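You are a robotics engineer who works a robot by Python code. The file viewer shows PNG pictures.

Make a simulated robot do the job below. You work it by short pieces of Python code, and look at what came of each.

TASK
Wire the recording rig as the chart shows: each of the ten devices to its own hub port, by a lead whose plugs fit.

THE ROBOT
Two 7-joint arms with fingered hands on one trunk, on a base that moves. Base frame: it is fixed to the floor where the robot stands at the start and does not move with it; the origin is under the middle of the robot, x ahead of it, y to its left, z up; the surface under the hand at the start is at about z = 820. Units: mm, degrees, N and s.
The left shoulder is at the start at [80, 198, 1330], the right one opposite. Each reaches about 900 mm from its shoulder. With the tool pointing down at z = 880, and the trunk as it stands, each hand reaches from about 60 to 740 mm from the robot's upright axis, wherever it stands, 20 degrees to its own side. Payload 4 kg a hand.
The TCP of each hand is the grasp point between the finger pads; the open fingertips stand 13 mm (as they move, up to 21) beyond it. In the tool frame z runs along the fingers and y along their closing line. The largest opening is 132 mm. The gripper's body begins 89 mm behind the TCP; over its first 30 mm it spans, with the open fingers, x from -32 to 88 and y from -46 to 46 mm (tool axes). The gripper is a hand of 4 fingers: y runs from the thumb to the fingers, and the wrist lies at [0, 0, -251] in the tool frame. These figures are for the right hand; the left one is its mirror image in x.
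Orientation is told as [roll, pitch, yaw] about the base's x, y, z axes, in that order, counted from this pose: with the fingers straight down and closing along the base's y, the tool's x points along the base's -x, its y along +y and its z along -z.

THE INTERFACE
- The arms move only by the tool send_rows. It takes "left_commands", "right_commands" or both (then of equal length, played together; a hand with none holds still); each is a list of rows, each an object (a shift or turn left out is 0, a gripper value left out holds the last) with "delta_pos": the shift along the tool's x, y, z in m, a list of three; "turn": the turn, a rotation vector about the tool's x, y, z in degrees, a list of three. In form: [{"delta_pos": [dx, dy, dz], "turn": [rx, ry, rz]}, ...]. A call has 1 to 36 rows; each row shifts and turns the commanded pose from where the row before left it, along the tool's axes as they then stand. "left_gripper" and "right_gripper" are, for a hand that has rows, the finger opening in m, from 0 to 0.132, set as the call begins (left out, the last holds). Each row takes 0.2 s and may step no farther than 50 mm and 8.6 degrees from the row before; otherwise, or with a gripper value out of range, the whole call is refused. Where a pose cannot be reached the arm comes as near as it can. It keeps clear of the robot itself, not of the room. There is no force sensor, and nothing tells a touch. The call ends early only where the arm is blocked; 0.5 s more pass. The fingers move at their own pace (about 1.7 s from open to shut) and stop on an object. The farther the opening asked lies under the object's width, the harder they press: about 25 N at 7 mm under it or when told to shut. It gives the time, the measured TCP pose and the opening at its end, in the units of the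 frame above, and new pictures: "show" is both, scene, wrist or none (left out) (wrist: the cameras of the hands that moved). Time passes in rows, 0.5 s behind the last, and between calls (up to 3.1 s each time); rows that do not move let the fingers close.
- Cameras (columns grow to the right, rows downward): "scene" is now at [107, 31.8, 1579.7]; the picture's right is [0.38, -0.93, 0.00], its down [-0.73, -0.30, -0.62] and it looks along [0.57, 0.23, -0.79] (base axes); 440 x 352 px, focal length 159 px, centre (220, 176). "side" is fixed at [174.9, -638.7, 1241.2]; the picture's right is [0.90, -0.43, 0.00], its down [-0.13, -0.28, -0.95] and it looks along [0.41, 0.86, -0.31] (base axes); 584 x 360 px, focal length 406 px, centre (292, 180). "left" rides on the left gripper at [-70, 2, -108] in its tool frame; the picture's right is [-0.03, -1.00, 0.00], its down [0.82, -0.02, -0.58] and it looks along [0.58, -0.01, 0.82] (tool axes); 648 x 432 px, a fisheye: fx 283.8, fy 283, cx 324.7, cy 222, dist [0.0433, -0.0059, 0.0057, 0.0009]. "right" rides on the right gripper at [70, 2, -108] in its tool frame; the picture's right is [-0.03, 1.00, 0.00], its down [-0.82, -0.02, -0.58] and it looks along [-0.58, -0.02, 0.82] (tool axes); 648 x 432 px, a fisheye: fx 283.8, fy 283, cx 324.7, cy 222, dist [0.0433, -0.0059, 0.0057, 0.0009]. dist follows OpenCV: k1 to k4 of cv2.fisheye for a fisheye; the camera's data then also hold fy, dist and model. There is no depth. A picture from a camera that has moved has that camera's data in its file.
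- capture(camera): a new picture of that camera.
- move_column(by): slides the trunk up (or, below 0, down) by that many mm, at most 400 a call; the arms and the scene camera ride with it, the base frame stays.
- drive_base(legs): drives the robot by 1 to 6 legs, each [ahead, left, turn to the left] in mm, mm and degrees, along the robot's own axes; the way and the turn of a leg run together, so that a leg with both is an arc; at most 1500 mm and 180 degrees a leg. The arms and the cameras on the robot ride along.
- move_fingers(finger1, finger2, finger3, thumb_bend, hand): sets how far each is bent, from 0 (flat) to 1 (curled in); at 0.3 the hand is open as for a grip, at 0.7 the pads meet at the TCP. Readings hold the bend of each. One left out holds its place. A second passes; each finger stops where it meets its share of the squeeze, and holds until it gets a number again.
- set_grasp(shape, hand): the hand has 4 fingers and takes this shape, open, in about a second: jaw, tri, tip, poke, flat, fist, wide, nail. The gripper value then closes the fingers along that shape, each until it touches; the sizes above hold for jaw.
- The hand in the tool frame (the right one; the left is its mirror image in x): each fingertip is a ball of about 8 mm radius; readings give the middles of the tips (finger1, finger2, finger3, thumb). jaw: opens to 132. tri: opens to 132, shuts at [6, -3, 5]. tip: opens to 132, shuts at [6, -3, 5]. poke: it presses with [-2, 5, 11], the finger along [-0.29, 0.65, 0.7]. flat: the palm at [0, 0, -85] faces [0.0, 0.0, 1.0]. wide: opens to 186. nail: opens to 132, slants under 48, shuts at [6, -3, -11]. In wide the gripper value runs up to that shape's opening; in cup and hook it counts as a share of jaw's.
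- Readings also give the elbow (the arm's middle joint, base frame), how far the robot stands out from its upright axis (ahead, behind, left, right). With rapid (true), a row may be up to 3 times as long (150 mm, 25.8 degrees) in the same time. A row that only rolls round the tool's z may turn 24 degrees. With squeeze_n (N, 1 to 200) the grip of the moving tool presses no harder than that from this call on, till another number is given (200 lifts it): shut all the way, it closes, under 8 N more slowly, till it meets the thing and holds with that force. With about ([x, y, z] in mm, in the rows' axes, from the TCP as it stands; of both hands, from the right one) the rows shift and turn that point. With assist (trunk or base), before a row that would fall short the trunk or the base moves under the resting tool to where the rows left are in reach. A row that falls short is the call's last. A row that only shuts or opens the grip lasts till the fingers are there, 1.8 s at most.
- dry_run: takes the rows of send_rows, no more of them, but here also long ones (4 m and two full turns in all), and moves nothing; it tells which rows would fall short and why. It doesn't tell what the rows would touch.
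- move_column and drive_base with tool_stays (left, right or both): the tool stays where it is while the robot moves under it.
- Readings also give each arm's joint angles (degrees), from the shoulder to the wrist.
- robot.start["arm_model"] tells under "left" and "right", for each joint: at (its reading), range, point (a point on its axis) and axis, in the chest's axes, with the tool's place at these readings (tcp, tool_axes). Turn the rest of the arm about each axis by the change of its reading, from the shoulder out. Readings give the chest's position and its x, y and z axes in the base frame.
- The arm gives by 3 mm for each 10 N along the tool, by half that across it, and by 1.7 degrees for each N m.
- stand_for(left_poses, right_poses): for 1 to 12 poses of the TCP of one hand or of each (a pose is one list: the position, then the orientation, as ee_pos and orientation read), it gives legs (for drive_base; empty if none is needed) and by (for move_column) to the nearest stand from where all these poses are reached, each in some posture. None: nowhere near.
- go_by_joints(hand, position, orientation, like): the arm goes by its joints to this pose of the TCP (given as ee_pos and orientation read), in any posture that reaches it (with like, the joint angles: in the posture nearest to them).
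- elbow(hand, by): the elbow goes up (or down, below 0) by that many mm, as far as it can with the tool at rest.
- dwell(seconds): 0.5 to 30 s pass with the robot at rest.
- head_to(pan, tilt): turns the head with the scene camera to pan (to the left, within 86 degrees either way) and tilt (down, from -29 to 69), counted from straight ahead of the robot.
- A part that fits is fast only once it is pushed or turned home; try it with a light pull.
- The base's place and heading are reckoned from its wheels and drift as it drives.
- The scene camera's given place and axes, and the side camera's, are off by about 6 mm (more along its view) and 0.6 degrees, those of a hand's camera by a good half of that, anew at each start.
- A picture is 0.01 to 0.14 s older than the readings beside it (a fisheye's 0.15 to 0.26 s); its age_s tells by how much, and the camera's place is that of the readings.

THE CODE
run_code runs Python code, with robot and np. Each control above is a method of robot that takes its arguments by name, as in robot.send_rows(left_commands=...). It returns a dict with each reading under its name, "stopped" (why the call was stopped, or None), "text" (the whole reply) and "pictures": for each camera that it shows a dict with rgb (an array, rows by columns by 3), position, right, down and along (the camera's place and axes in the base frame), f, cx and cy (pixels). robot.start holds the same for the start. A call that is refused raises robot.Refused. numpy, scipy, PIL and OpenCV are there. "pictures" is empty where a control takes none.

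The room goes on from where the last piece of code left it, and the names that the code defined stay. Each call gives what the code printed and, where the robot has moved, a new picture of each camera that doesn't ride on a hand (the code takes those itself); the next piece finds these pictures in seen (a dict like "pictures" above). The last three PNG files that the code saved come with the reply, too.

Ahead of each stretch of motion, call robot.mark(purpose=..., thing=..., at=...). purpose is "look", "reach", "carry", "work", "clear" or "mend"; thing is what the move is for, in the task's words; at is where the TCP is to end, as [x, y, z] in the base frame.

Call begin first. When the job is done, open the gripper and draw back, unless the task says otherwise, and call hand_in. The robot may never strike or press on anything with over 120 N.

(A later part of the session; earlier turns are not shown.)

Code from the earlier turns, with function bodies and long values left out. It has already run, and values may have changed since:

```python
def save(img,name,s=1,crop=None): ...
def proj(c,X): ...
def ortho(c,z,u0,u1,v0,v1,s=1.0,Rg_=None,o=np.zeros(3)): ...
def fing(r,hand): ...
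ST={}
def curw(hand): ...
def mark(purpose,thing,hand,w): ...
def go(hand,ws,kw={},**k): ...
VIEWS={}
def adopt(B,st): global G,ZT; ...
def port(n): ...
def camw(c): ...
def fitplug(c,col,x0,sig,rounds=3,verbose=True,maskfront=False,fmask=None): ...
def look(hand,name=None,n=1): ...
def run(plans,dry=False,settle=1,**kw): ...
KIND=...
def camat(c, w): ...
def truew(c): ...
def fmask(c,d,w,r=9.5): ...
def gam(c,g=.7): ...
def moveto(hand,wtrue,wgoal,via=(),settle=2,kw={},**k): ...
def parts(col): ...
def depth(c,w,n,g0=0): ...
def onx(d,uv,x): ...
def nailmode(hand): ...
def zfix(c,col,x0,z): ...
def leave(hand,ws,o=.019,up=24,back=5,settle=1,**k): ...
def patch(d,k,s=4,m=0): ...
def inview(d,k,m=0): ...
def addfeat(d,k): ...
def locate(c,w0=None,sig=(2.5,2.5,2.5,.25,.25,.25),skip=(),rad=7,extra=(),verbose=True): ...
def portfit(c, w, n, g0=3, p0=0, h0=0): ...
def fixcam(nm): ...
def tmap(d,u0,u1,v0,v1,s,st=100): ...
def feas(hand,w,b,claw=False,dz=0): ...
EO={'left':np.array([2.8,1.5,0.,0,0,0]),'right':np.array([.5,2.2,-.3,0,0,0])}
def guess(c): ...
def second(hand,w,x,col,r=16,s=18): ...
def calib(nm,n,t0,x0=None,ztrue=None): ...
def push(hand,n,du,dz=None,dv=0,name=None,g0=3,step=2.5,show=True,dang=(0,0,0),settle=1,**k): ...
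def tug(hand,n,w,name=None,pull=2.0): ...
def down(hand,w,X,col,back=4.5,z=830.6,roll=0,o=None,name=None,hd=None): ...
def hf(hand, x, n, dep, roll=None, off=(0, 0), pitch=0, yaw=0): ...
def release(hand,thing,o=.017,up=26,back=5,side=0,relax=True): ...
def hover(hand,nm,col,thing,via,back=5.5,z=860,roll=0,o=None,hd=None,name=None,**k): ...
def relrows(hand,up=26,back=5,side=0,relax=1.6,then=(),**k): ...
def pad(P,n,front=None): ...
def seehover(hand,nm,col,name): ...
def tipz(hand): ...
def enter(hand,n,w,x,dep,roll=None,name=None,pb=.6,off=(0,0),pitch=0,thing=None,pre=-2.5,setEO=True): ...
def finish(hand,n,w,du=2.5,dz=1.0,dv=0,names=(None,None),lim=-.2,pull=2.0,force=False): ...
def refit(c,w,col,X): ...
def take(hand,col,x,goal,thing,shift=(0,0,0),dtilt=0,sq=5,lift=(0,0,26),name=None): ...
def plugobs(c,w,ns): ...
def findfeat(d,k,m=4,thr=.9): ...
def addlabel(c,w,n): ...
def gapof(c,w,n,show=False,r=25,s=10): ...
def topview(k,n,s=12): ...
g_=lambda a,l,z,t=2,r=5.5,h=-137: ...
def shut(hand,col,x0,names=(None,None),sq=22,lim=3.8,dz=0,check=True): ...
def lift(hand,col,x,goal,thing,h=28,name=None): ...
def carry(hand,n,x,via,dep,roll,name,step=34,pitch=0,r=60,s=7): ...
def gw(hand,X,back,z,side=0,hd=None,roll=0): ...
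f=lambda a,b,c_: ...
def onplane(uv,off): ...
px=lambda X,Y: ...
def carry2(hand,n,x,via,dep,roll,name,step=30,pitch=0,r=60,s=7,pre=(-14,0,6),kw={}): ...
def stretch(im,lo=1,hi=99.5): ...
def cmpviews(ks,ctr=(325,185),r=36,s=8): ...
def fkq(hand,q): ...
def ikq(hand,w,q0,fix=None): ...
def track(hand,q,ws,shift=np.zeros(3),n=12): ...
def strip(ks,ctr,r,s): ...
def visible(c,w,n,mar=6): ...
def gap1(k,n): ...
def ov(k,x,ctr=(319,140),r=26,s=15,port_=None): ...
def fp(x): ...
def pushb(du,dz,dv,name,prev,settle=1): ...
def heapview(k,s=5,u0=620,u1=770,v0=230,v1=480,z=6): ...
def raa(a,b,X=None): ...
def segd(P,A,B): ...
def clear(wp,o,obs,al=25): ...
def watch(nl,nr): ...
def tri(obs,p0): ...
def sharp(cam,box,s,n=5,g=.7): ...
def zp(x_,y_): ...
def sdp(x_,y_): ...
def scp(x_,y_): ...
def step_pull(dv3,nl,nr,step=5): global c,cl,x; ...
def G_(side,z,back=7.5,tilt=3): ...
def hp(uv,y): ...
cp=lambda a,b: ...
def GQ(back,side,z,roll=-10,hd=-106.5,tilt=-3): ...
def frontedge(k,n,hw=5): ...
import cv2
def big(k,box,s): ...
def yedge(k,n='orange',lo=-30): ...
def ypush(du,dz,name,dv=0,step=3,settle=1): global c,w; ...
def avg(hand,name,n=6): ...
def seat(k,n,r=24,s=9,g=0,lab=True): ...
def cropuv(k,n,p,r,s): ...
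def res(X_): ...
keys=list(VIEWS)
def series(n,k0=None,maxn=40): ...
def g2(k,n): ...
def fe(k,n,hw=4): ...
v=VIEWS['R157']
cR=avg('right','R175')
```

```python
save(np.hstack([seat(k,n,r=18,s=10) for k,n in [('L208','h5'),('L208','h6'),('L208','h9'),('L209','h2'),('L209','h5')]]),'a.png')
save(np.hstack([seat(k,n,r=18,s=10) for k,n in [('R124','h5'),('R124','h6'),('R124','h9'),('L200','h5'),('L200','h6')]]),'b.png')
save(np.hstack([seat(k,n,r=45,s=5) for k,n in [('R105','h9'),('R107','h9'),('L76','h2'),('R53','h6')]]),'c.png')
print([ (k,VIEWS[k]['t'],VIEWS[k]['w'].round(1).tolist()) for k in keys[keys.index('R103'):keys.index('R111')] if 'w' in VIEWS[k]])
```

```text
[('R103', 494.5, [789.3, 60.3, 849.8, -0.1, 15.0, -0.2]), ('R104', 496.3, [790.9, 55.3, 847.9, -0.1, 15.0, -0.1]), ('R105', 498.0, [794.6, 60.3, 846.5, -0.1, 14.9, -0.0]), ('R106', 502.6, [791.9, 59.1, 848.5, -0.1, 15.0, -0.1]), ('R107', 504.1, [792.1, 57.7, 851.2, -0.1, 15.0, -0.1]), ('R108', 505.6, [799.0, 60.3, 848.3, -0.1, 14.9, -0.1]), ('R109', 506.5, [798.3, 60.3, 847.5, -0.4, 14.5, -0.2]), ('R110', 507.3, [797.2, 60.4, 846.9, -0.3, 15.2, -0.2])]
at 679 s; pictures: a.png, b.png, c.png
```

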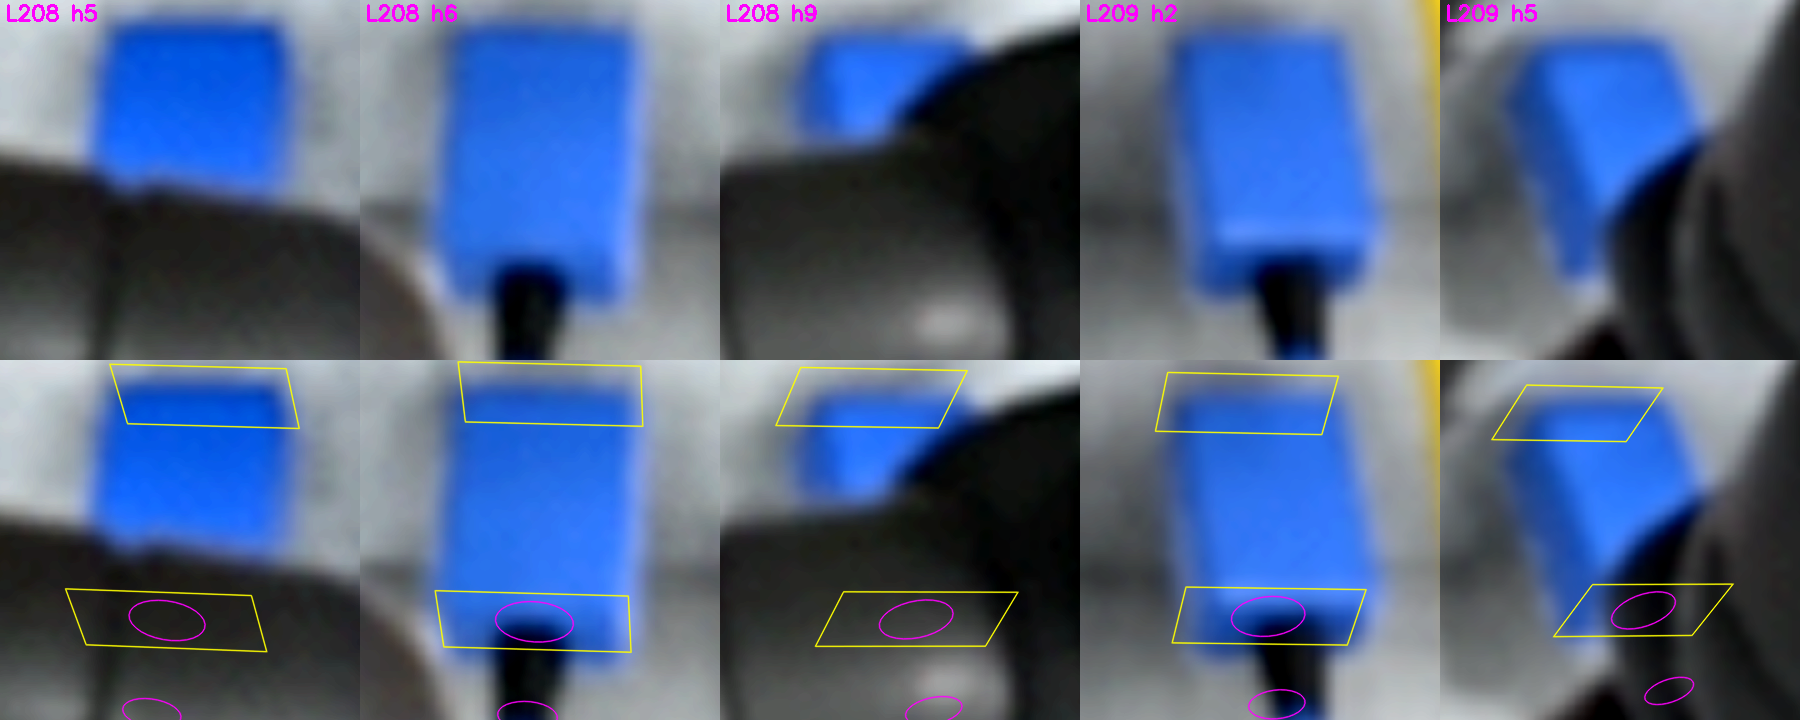

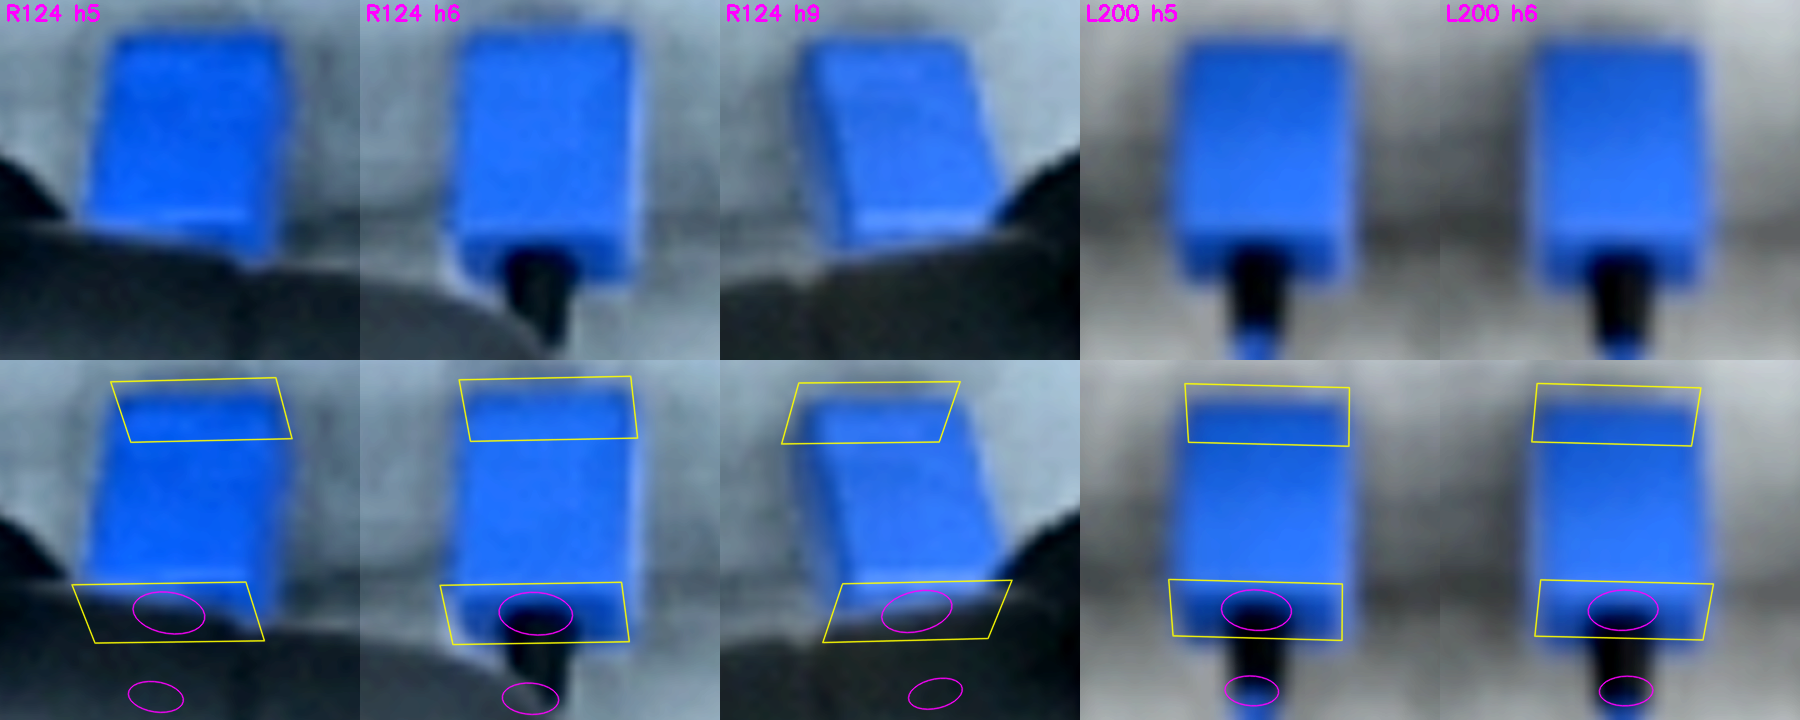

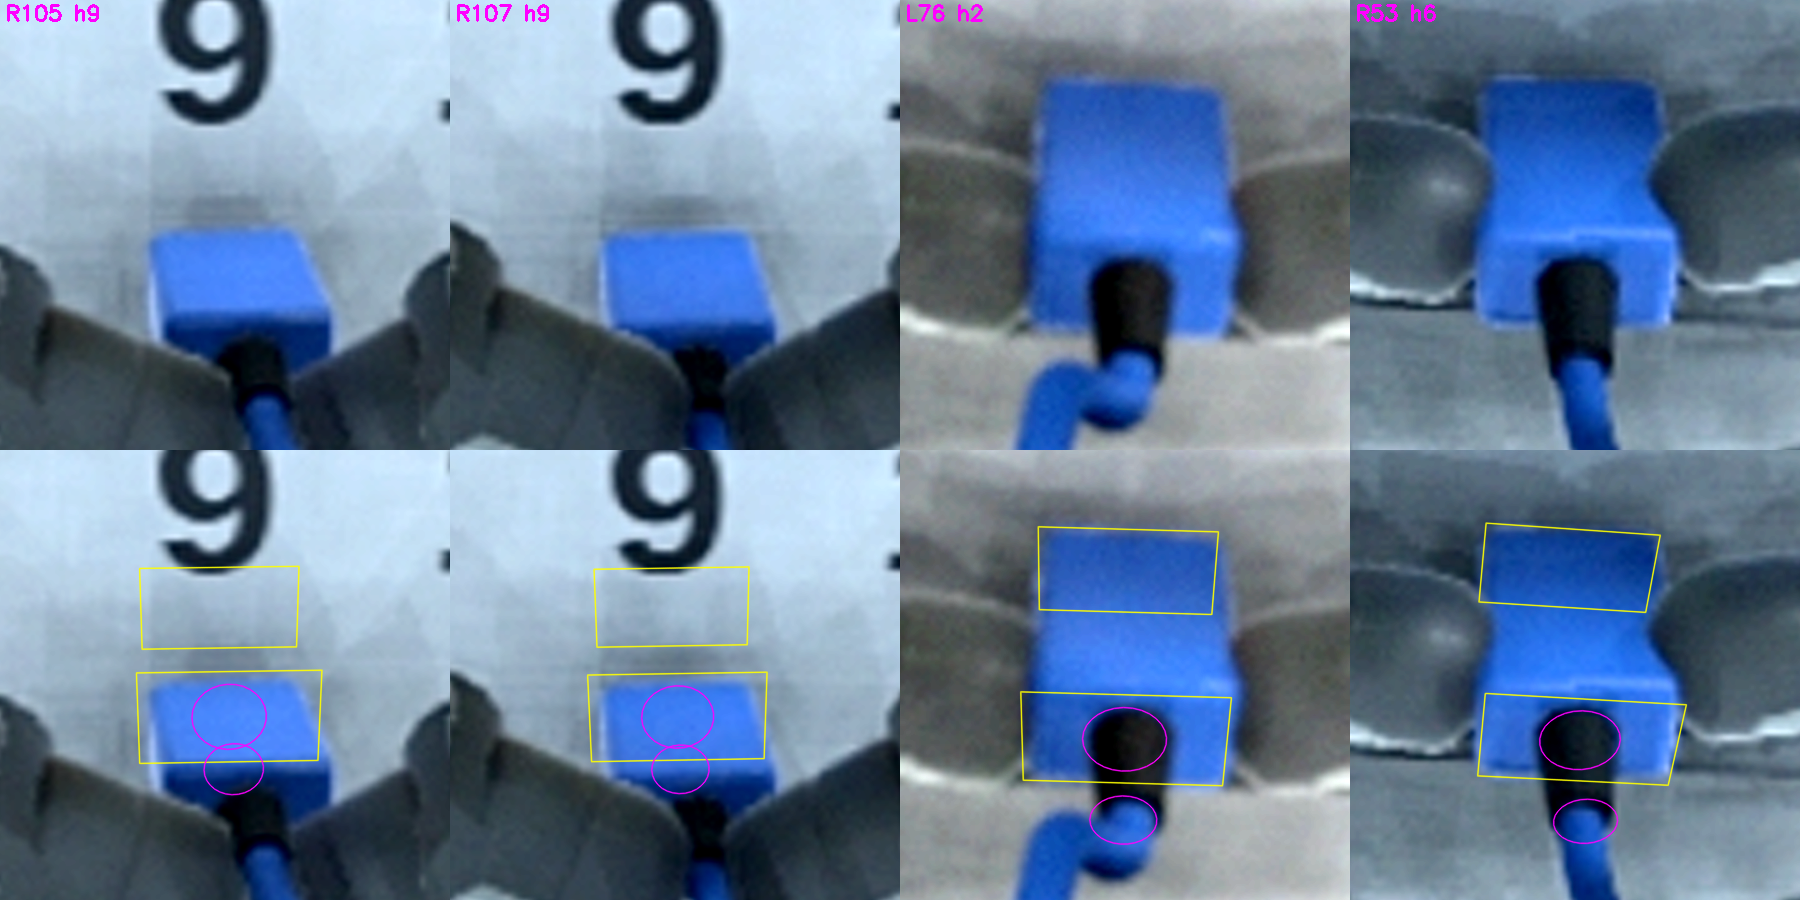

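```python
def tv(ks,n,s=11):
    ims=[]
    for k in ks:
        v=VIEWS[k];d=camat(v,v['w']);p=port(n);z=p[2]+(5 if KIND[n]=='blue' else 0)
        ims.append(ortho(gam(d),z,G[1]-46,G[1]+6,p[1]-14,p[1]+14,s,np.eye(3)).astype(float))
    im=stretch(np.mean(ims,0).round().astype(np.uint8)).copy()
    for uu,cl in ((0,(0,255,0)),(-26,(255,255,0)),(-36,(255,0,255))): y=int((6-uu)*s);im[y,:60]=cl;im[y,-60:]=cl
    cv2.putText(im,ks[0]+' '+n,(5,20),0,.7,(255,0,255),2);return im
A=['R168','R169','R170','R171','R172'];B=['L203','L204','L205','L206','L207'];C=['L196','L197','L198']
save(np.hstack([tv(A,n) for n in ['h4','h5','h6','h7','h9']]+[tv(['R157'],'h9')]),'a.png')
save(np.hstack([tv(B,'h1'),tv(B,'h2'),tv(C,'h2'),tv(C,'h5'),tv(C,'h6'),tv(['L201'],'h6')]),'b.png')
```

```text
at 679 s; pictures: a.png, b.png
```

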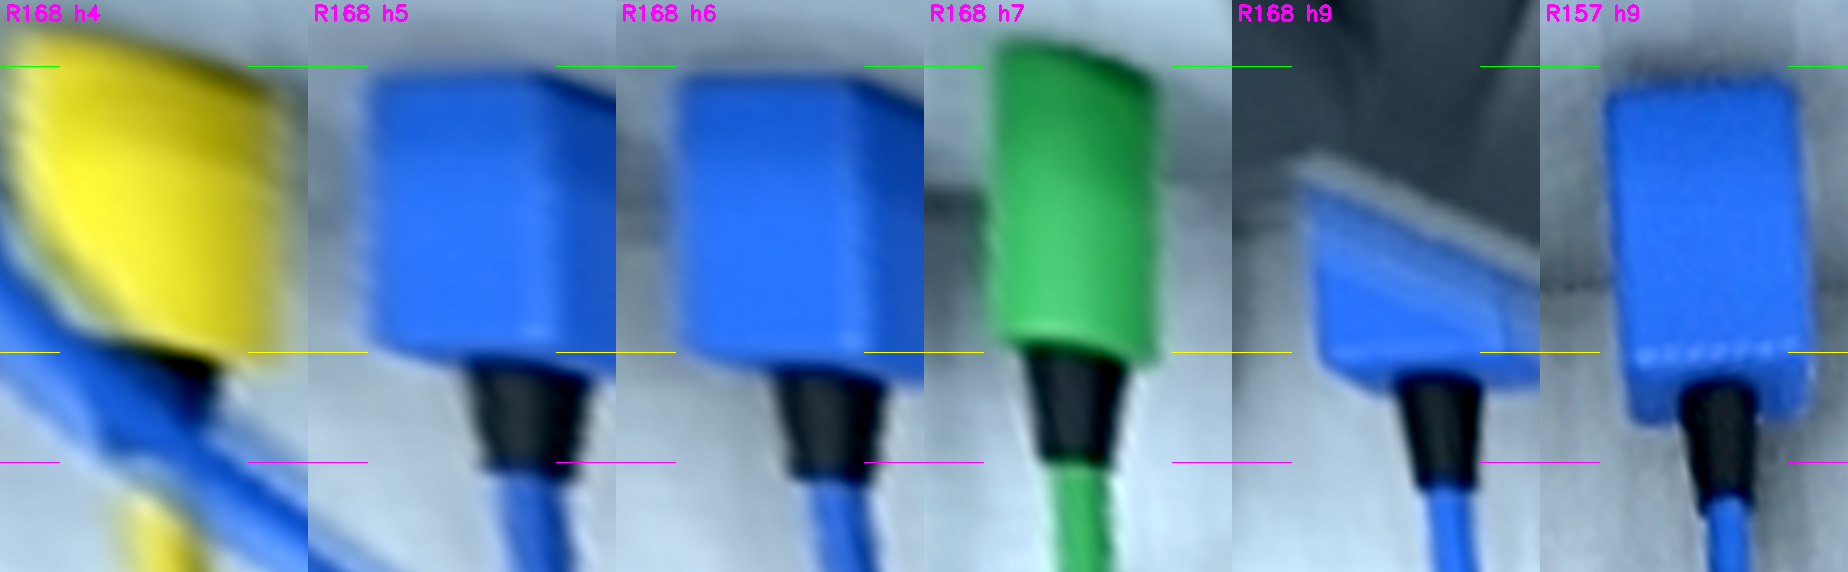

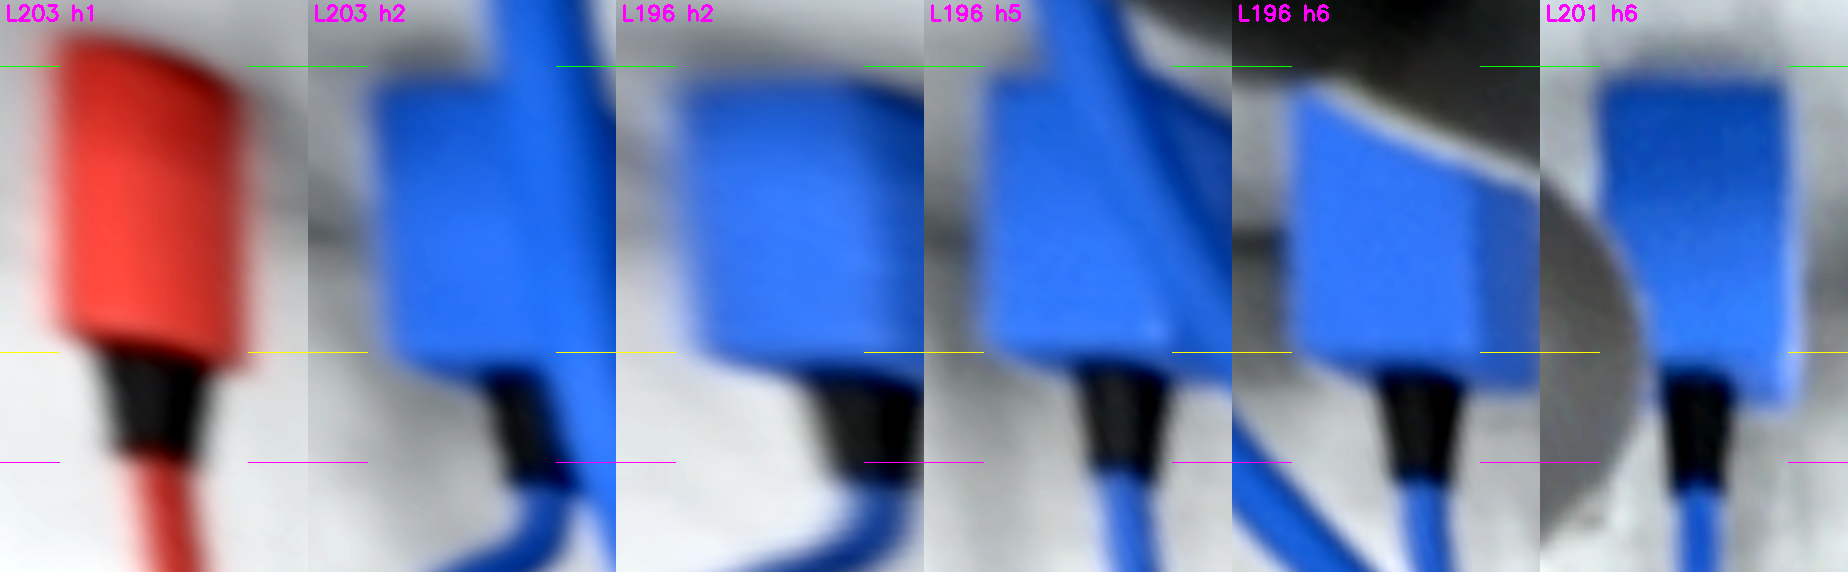

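```python
EO['left'][:3]=[3.6,3.4,0]
wg=np.array([784,417.6,957,1.5,2,0.])
mark('mend','blue lead in the red camera','left',[809,417.6,941,1.5,2,0])
go('left',[[756,405,980,1,2,0],wg-EO['left']+[-8,0,5,0,0,0],wg-EO['left']],step=22,kw=dict(settle=2,left_gripper=.026))
c=avg('left','L210',4);w=locate(c,guess(c))
g2('L210','red')
save(seat('L210','red',r=50,s=7),'a.png');save(gam(c)['rgb'],'b.png',1.5)
```

```text
left t 681.2 w [780.32 413.52 956.52   1.44   2.     0.  ] err [-0.08 -0.68 -0.48 -0.06  0.    0.  ] q [ 13  12  46  54 125 142  22]
loc [784.73 417.77 956.48   1.11   1.78  -0.04] +- [0.15 0.13 0.17] vs read [ 0.21  0.48 -0.32] d1:0.1 d6:0.1 tgreyL:0.2 tredL:0.1 tredR:0.1 tgreenL:0.0 tgreenR:0.2
red L210 px329 d171: gap 2.2 (v-0.9 z1.2 yaw3 p1)
at 681 s; pictures: scene, side, a.png, b.png
```

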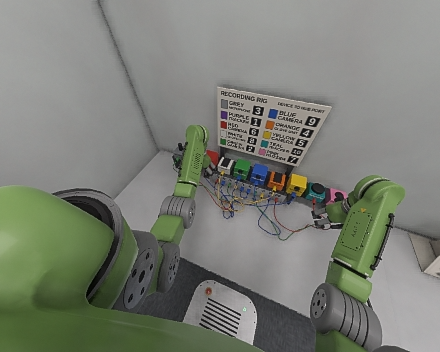

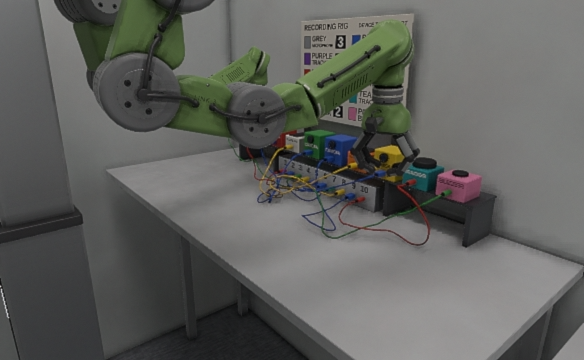

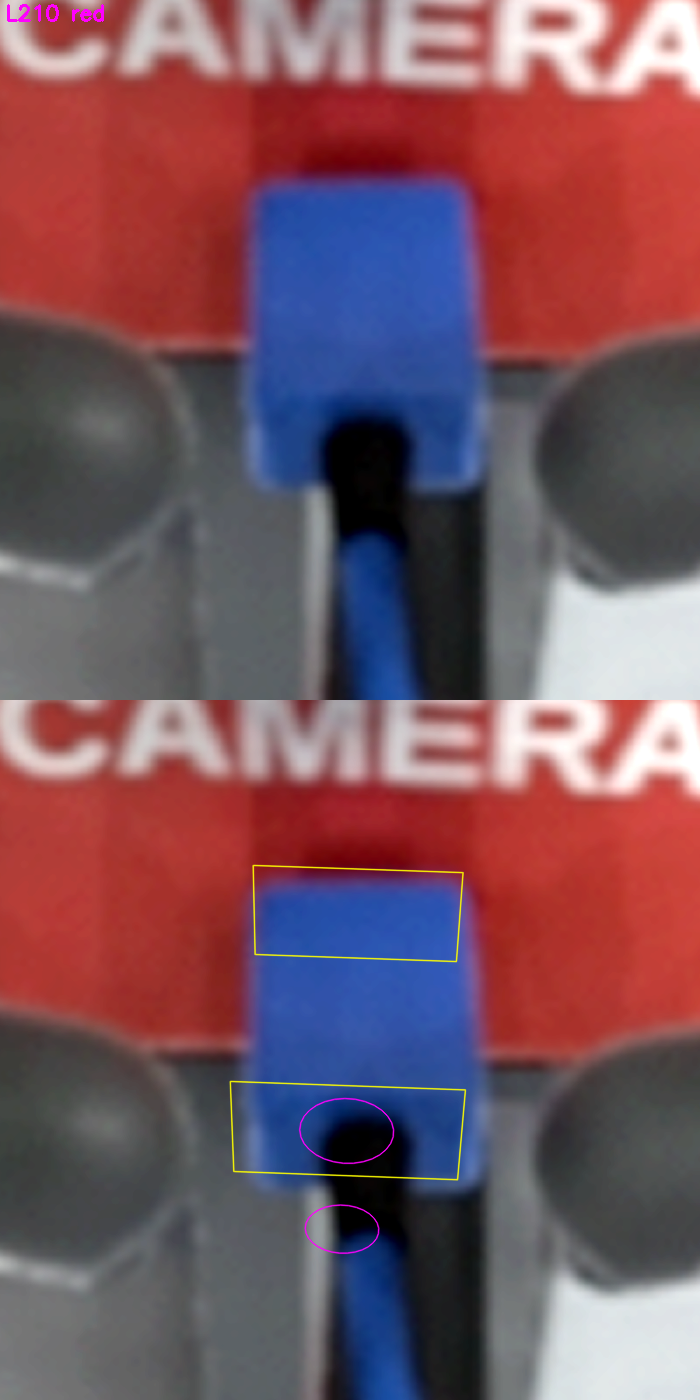

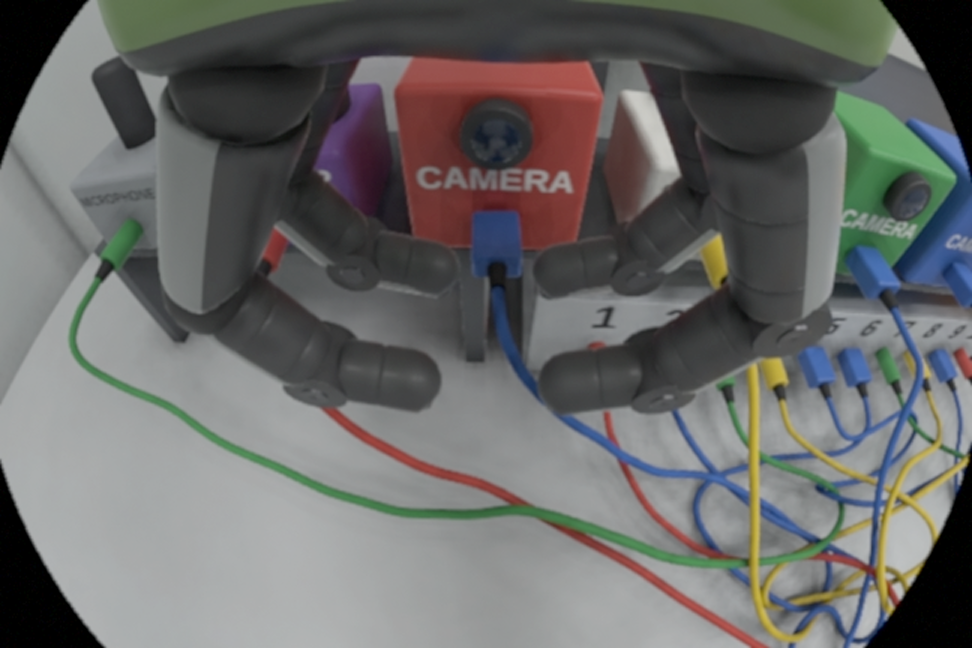

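```python
wg=np.array([809.5,417.9,941.0,1.0,2,0.])
moveto('left',w,wg,via=[[800,417.9,946.5,1,2,0]],step=9,settle=1)
c=look('left','L211');w=locate(c,wg-[1,0,0,0,0,0]);fing(ST,'left')
save(seat('L211','red',r=50,s=7),'a.png')
```

```text
left t 682.5 w [805.41 414.02 941.93   1.44   1.7    0.  ] err [ 0.24 -0.3   0.41  0.05 -0.52 -0.04] q [ 13  20  38  51 130 136  28]
loc [805.88 416.48 941.5    1.04   1.78  -0.07] +- [0.12 0.1  0.12] vs read [-2.62 -1.42  0.5 ] tgreyL:0.1 tgreyR:0.1 tredL:0.1 tredR:0.1 d6:0.2 tgreenL:0.2
left nail 25.2 [0.68, 0.67, 0.68, 0.52] [[-17.8, 21.5, -11.0], [18.1, 21.3, -11.6], [18.0, -19.9, -10.8], [-18.2, -21.8, -10.3]] None
at 683 s; pictures: scene, side, a.png
```

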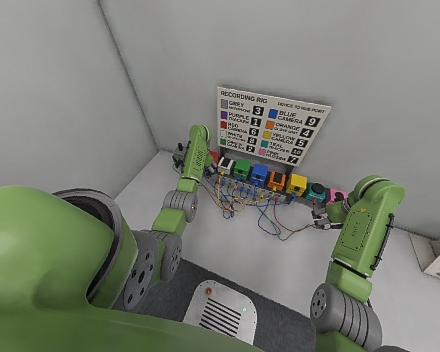

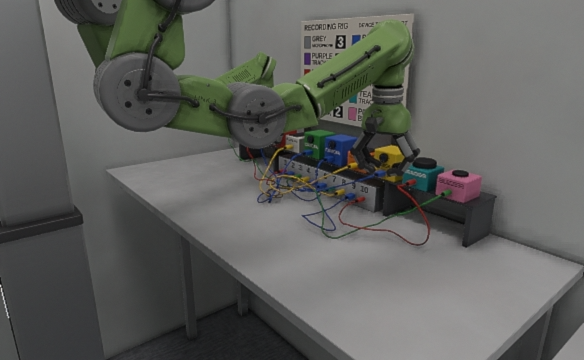

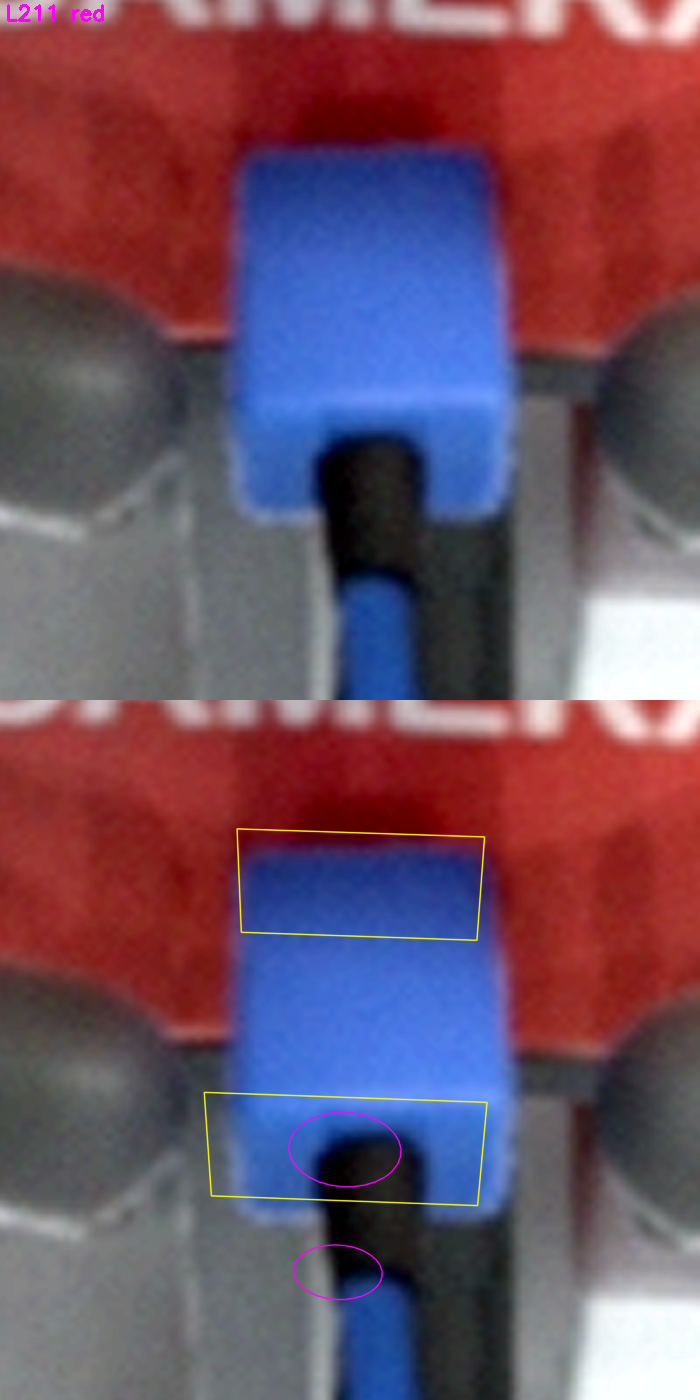

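```python
w1=curw('left')+[1.8,.9,-.3,0,0,0]
r_=run({'left':np.array([w1]*4)},settle=0,left_gripper=0,squeeze_n=200);fing(r_,'left')
c=look('left','L212');w=locate(c,w+[3,1,0,0,0,0]);EO['left'][:3]=(w-curw('left'))[:3];print(EO['left'])
wp=w.copy();dv=418.8-w[1]
go('left',[curw('left')+[2.5,dv+.5,1.0,-.5,0,0],curw('left')+[7.2,dv+1.0,2.4,-1,0,0]],step=2.2,kw=dict(settle=1))
c=avg('left','L213',3);w=locate(c,wp+[2,1,0,0,0,0]);print('moved',(w-wp)[:3],'give',(w-curw('left')-EO['left'])[:3])
print([fe(k,'red') for k in ['L211','L212','L213','L95']]);g2('L213','red')
save(np.hstack([seat(k,'red',r=46,s=6) for k in ['L212','L213','L95']]),'a.png')
```

```text
left t 683.8 w [806.72 414.15 939.79   1.53   1.9   -0.1 ] err [-0.25 -1.07 -1.43  0.14 -0.32 -0.14] q [ 13  20  37  51 130 135  28]
left nail 7.9 [0.74, 0.7, 0.71, 0.61] [[-18.2, 7.2, -9.6], [18.6, 16.5, -11.5], [18.0, -16.0, -11.5], [-17.5, -9.0, -10.8]] None
loc [809.65 418.19 940.15   1.09   1.81  -0.05] +- [0.11 0.1  0.1 ] vs read [ 0.77  0.71 -1.35] d4:0.1 d6:0.1 tgreyL:0.2 tgreyR:0.2 tredL:0.1 tredR:0.1 tgreenL:0.1
[ 2.68  2.96 -1.08  0.    0.    0.  ]
left t 685.1 w [808.45 416.85 940.89   0.62   1.9   -0.6 ] err [-5.71  0.01 -2.73  0.23 -0.32 -0.64] q [ 13  22  36  50 131 134  28]
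loc [811.2  419.66 940.3    0.32   1.83  -0.6 ] +- [0.11 0.1  0.1 ] vs read [-0.45  0.47  0.16] tgreyR:0.2 tredL:0.1 tredR:0.1 tgreenL:0.1 d4:0.2 d6:0.1 tgreyL:0.1
moved [1.55 1.47 0.16] give [-5.65 -0.14 -2.24]
[-0.2, -0.2, 0.4, 0.3]
red L213 px332 d140: gap -1.1 (v-0.2 z-1.0 yaw-0 p0)
at 685 s; pictures: scene, side, a.png
```

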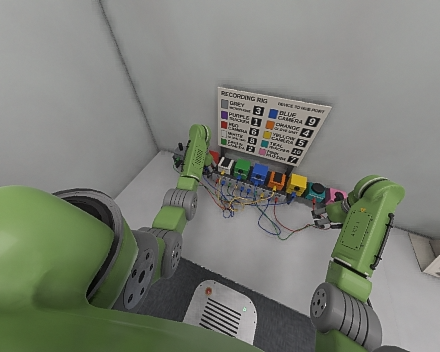

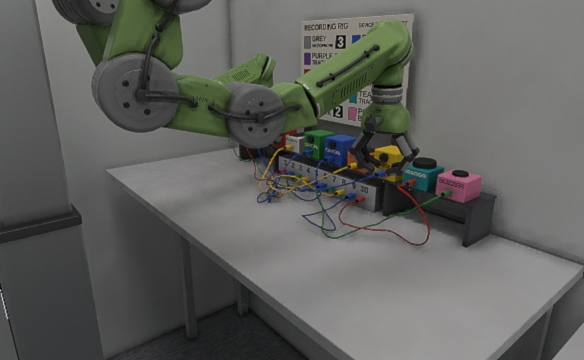

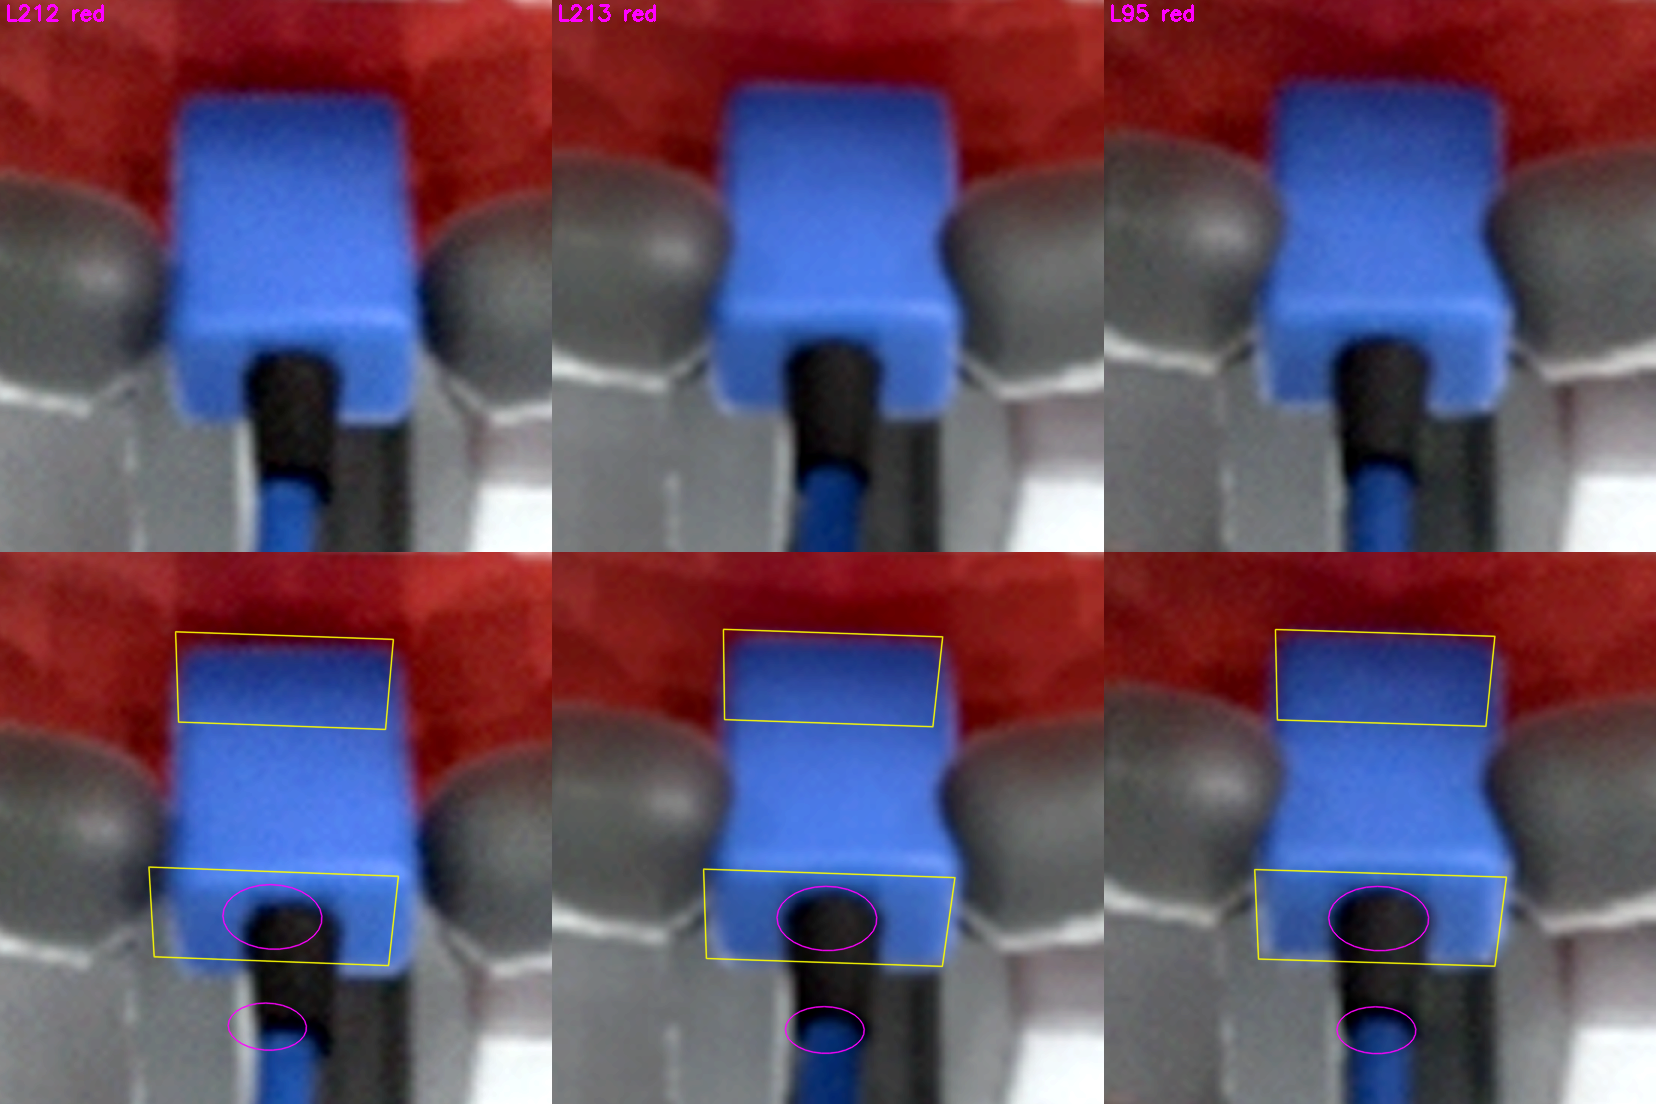

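```python
EO['left'][:3]=[2.8,2.9,-.6]
e_=w-curw('left')-EO['left'];print(e_[:3]);wp=w.copy()
go('left',[curw('left')+[e_[0]-2.0,e_[1]*.7,e_[2]-.3,0,0,0]],step=6,kw=dict(settle=0))
c=avg('left','L214',3);w=locate(c,wp-[1,0,0,0,0,0]);print('tug moved',(w-wp)[:3],'give',(w-curw('left')-EO['left'])[:3],fe('L214','red'))
save(np.hstack([seat(k,'red',r=46,s=6) for k in ['L213','L214']]),'a.png')
```

```text
[-5.77 -0.08 -2.72]
left t 686.1 w [806.93 415.97 940.44   0.52   2.4   -0.3 ] err [ 0.53 -0.81 -0.16  0.13  0.18 -0.34] q [ 13  20  37  52 131 135  27]
loc [811.39 419.45 940.29   0.19   2.06  -0.46] +- [0.11 0.1  0.1 ] vs read [ 1.19 -0.2  -0.02] d4:0.2 d6:0.1 tgreyL:0.2 tgreyR:0.2 tredL:0.1 tredR:0.1 tgreenL:0.1
tug moved [ 0.19 -0.2  -0.02] give [ 2.19 -0.23  0.28] 0.4
at 686 s; pictures: scene, side, a.png
```

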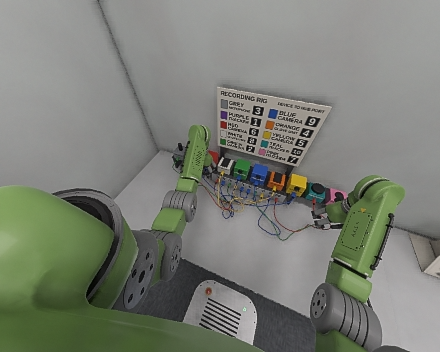

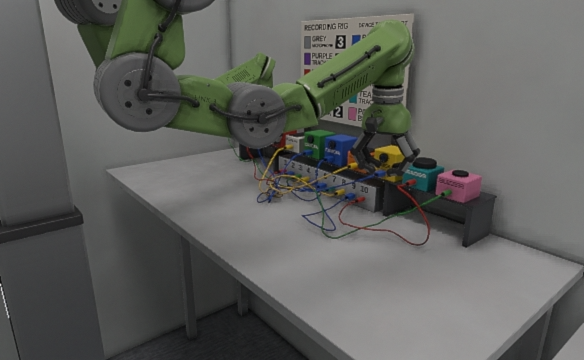

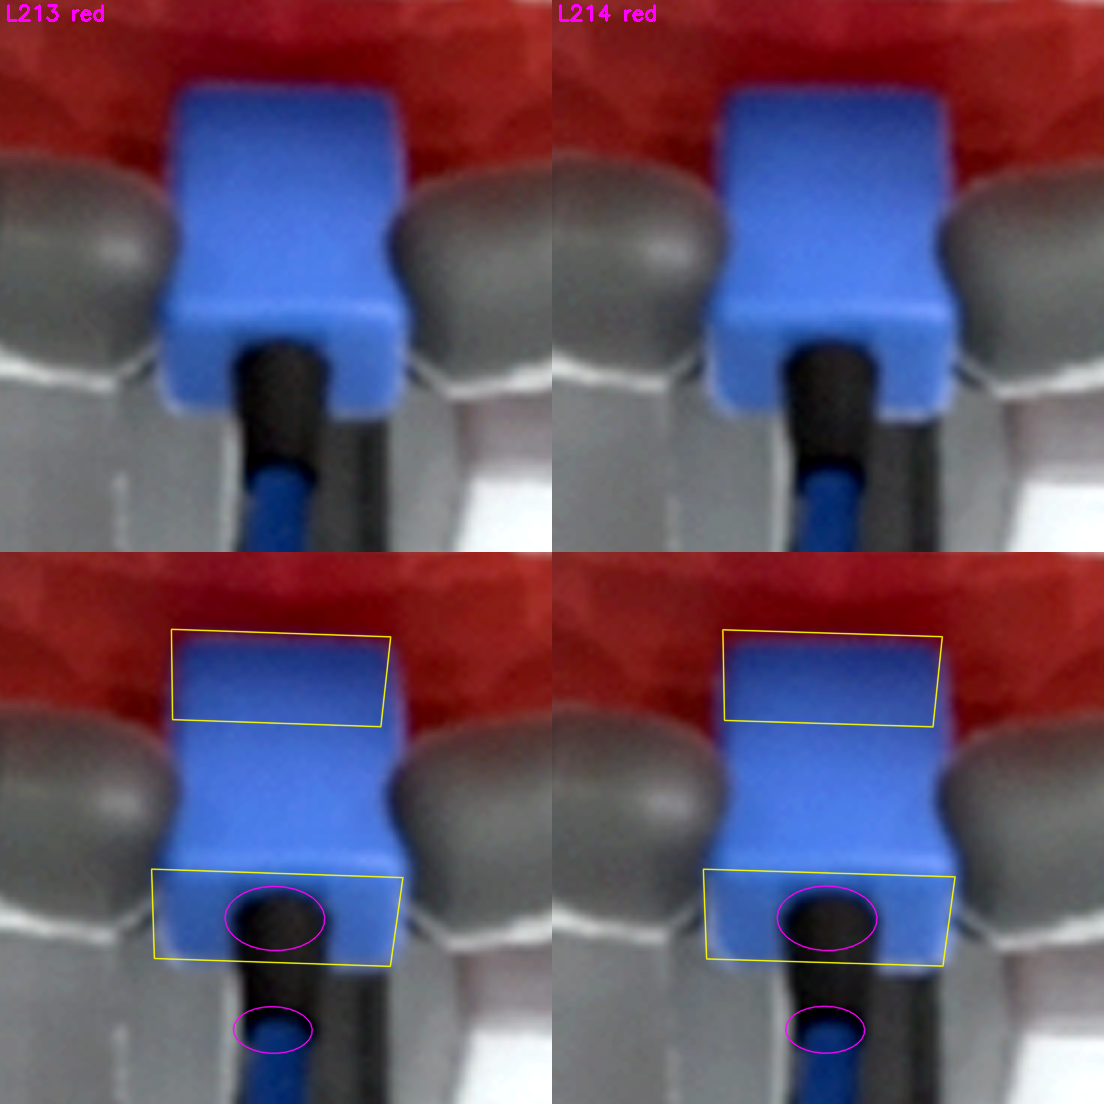

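```python
PLf=relrows('left',up=17,back=22,relax=2.0,then=[[765,425,972,0,2,0]],step=30)
mark('clear','blue lead in the red camera','left',[742,466,988,0,3,0])
run({'left':PLf},settle=0,left_gripper=.025)
go('left',[[750,445,982,0,3,0],[740,463,988,0,3,0]],step=16,kw=dict(settle=2,left_gripper=.11))
c=avg('left','L215');w=locate(c,guess(c))
save(sharp('left',(0,0,648,432),2.5),'a.png')
save(np.hstack([seat('L215',n,r=28,s=8) for n in ['purple','red','grey','h1']]),'b.png')
for n in ['purple','red','h1','h2']: g2('L215',n)
```

```text
left t 688.2 w [766.13 424.95 973.12  -0.06   2.     0.  ] err [ 1.13 -0.05  1.12 -0.06  0.    0.  ] q [ 15   9  52  54 121 147  15]
left t 689.6 w [739.82 461.81 987.67   0.03   2.8   -0.1 ] err [-0.18 -1.19 -0.33  0.03 -0.2  -0.1 ] q [ 21   4  58  54 119 151   7]
loc [742.58 464.51 988.35  -0.04   2.89  -0.17] +- [0.95 0.28 0.75] vs read [-0.41 -0.8   1.07] tredL:0.1 tredR:0.2 tgreenR:0.1
purple L215 px271 d228: gap 0.5 (v-0.7 z-0.3 yaw4 p1)
red L215 px387 d229: gap 0.6 (v-0.2 z0.4 yaw1 p1)
h1 L215 px427 d306: gap 0.0 (v-1.6 z-0.2 yaw4 p1)
h2 L215 px459 d321: gap 1.3 (v-1.3 z-0.3 yaw0 p-2)
at 690 s; pictures: scene, side, a.png, b.png
```

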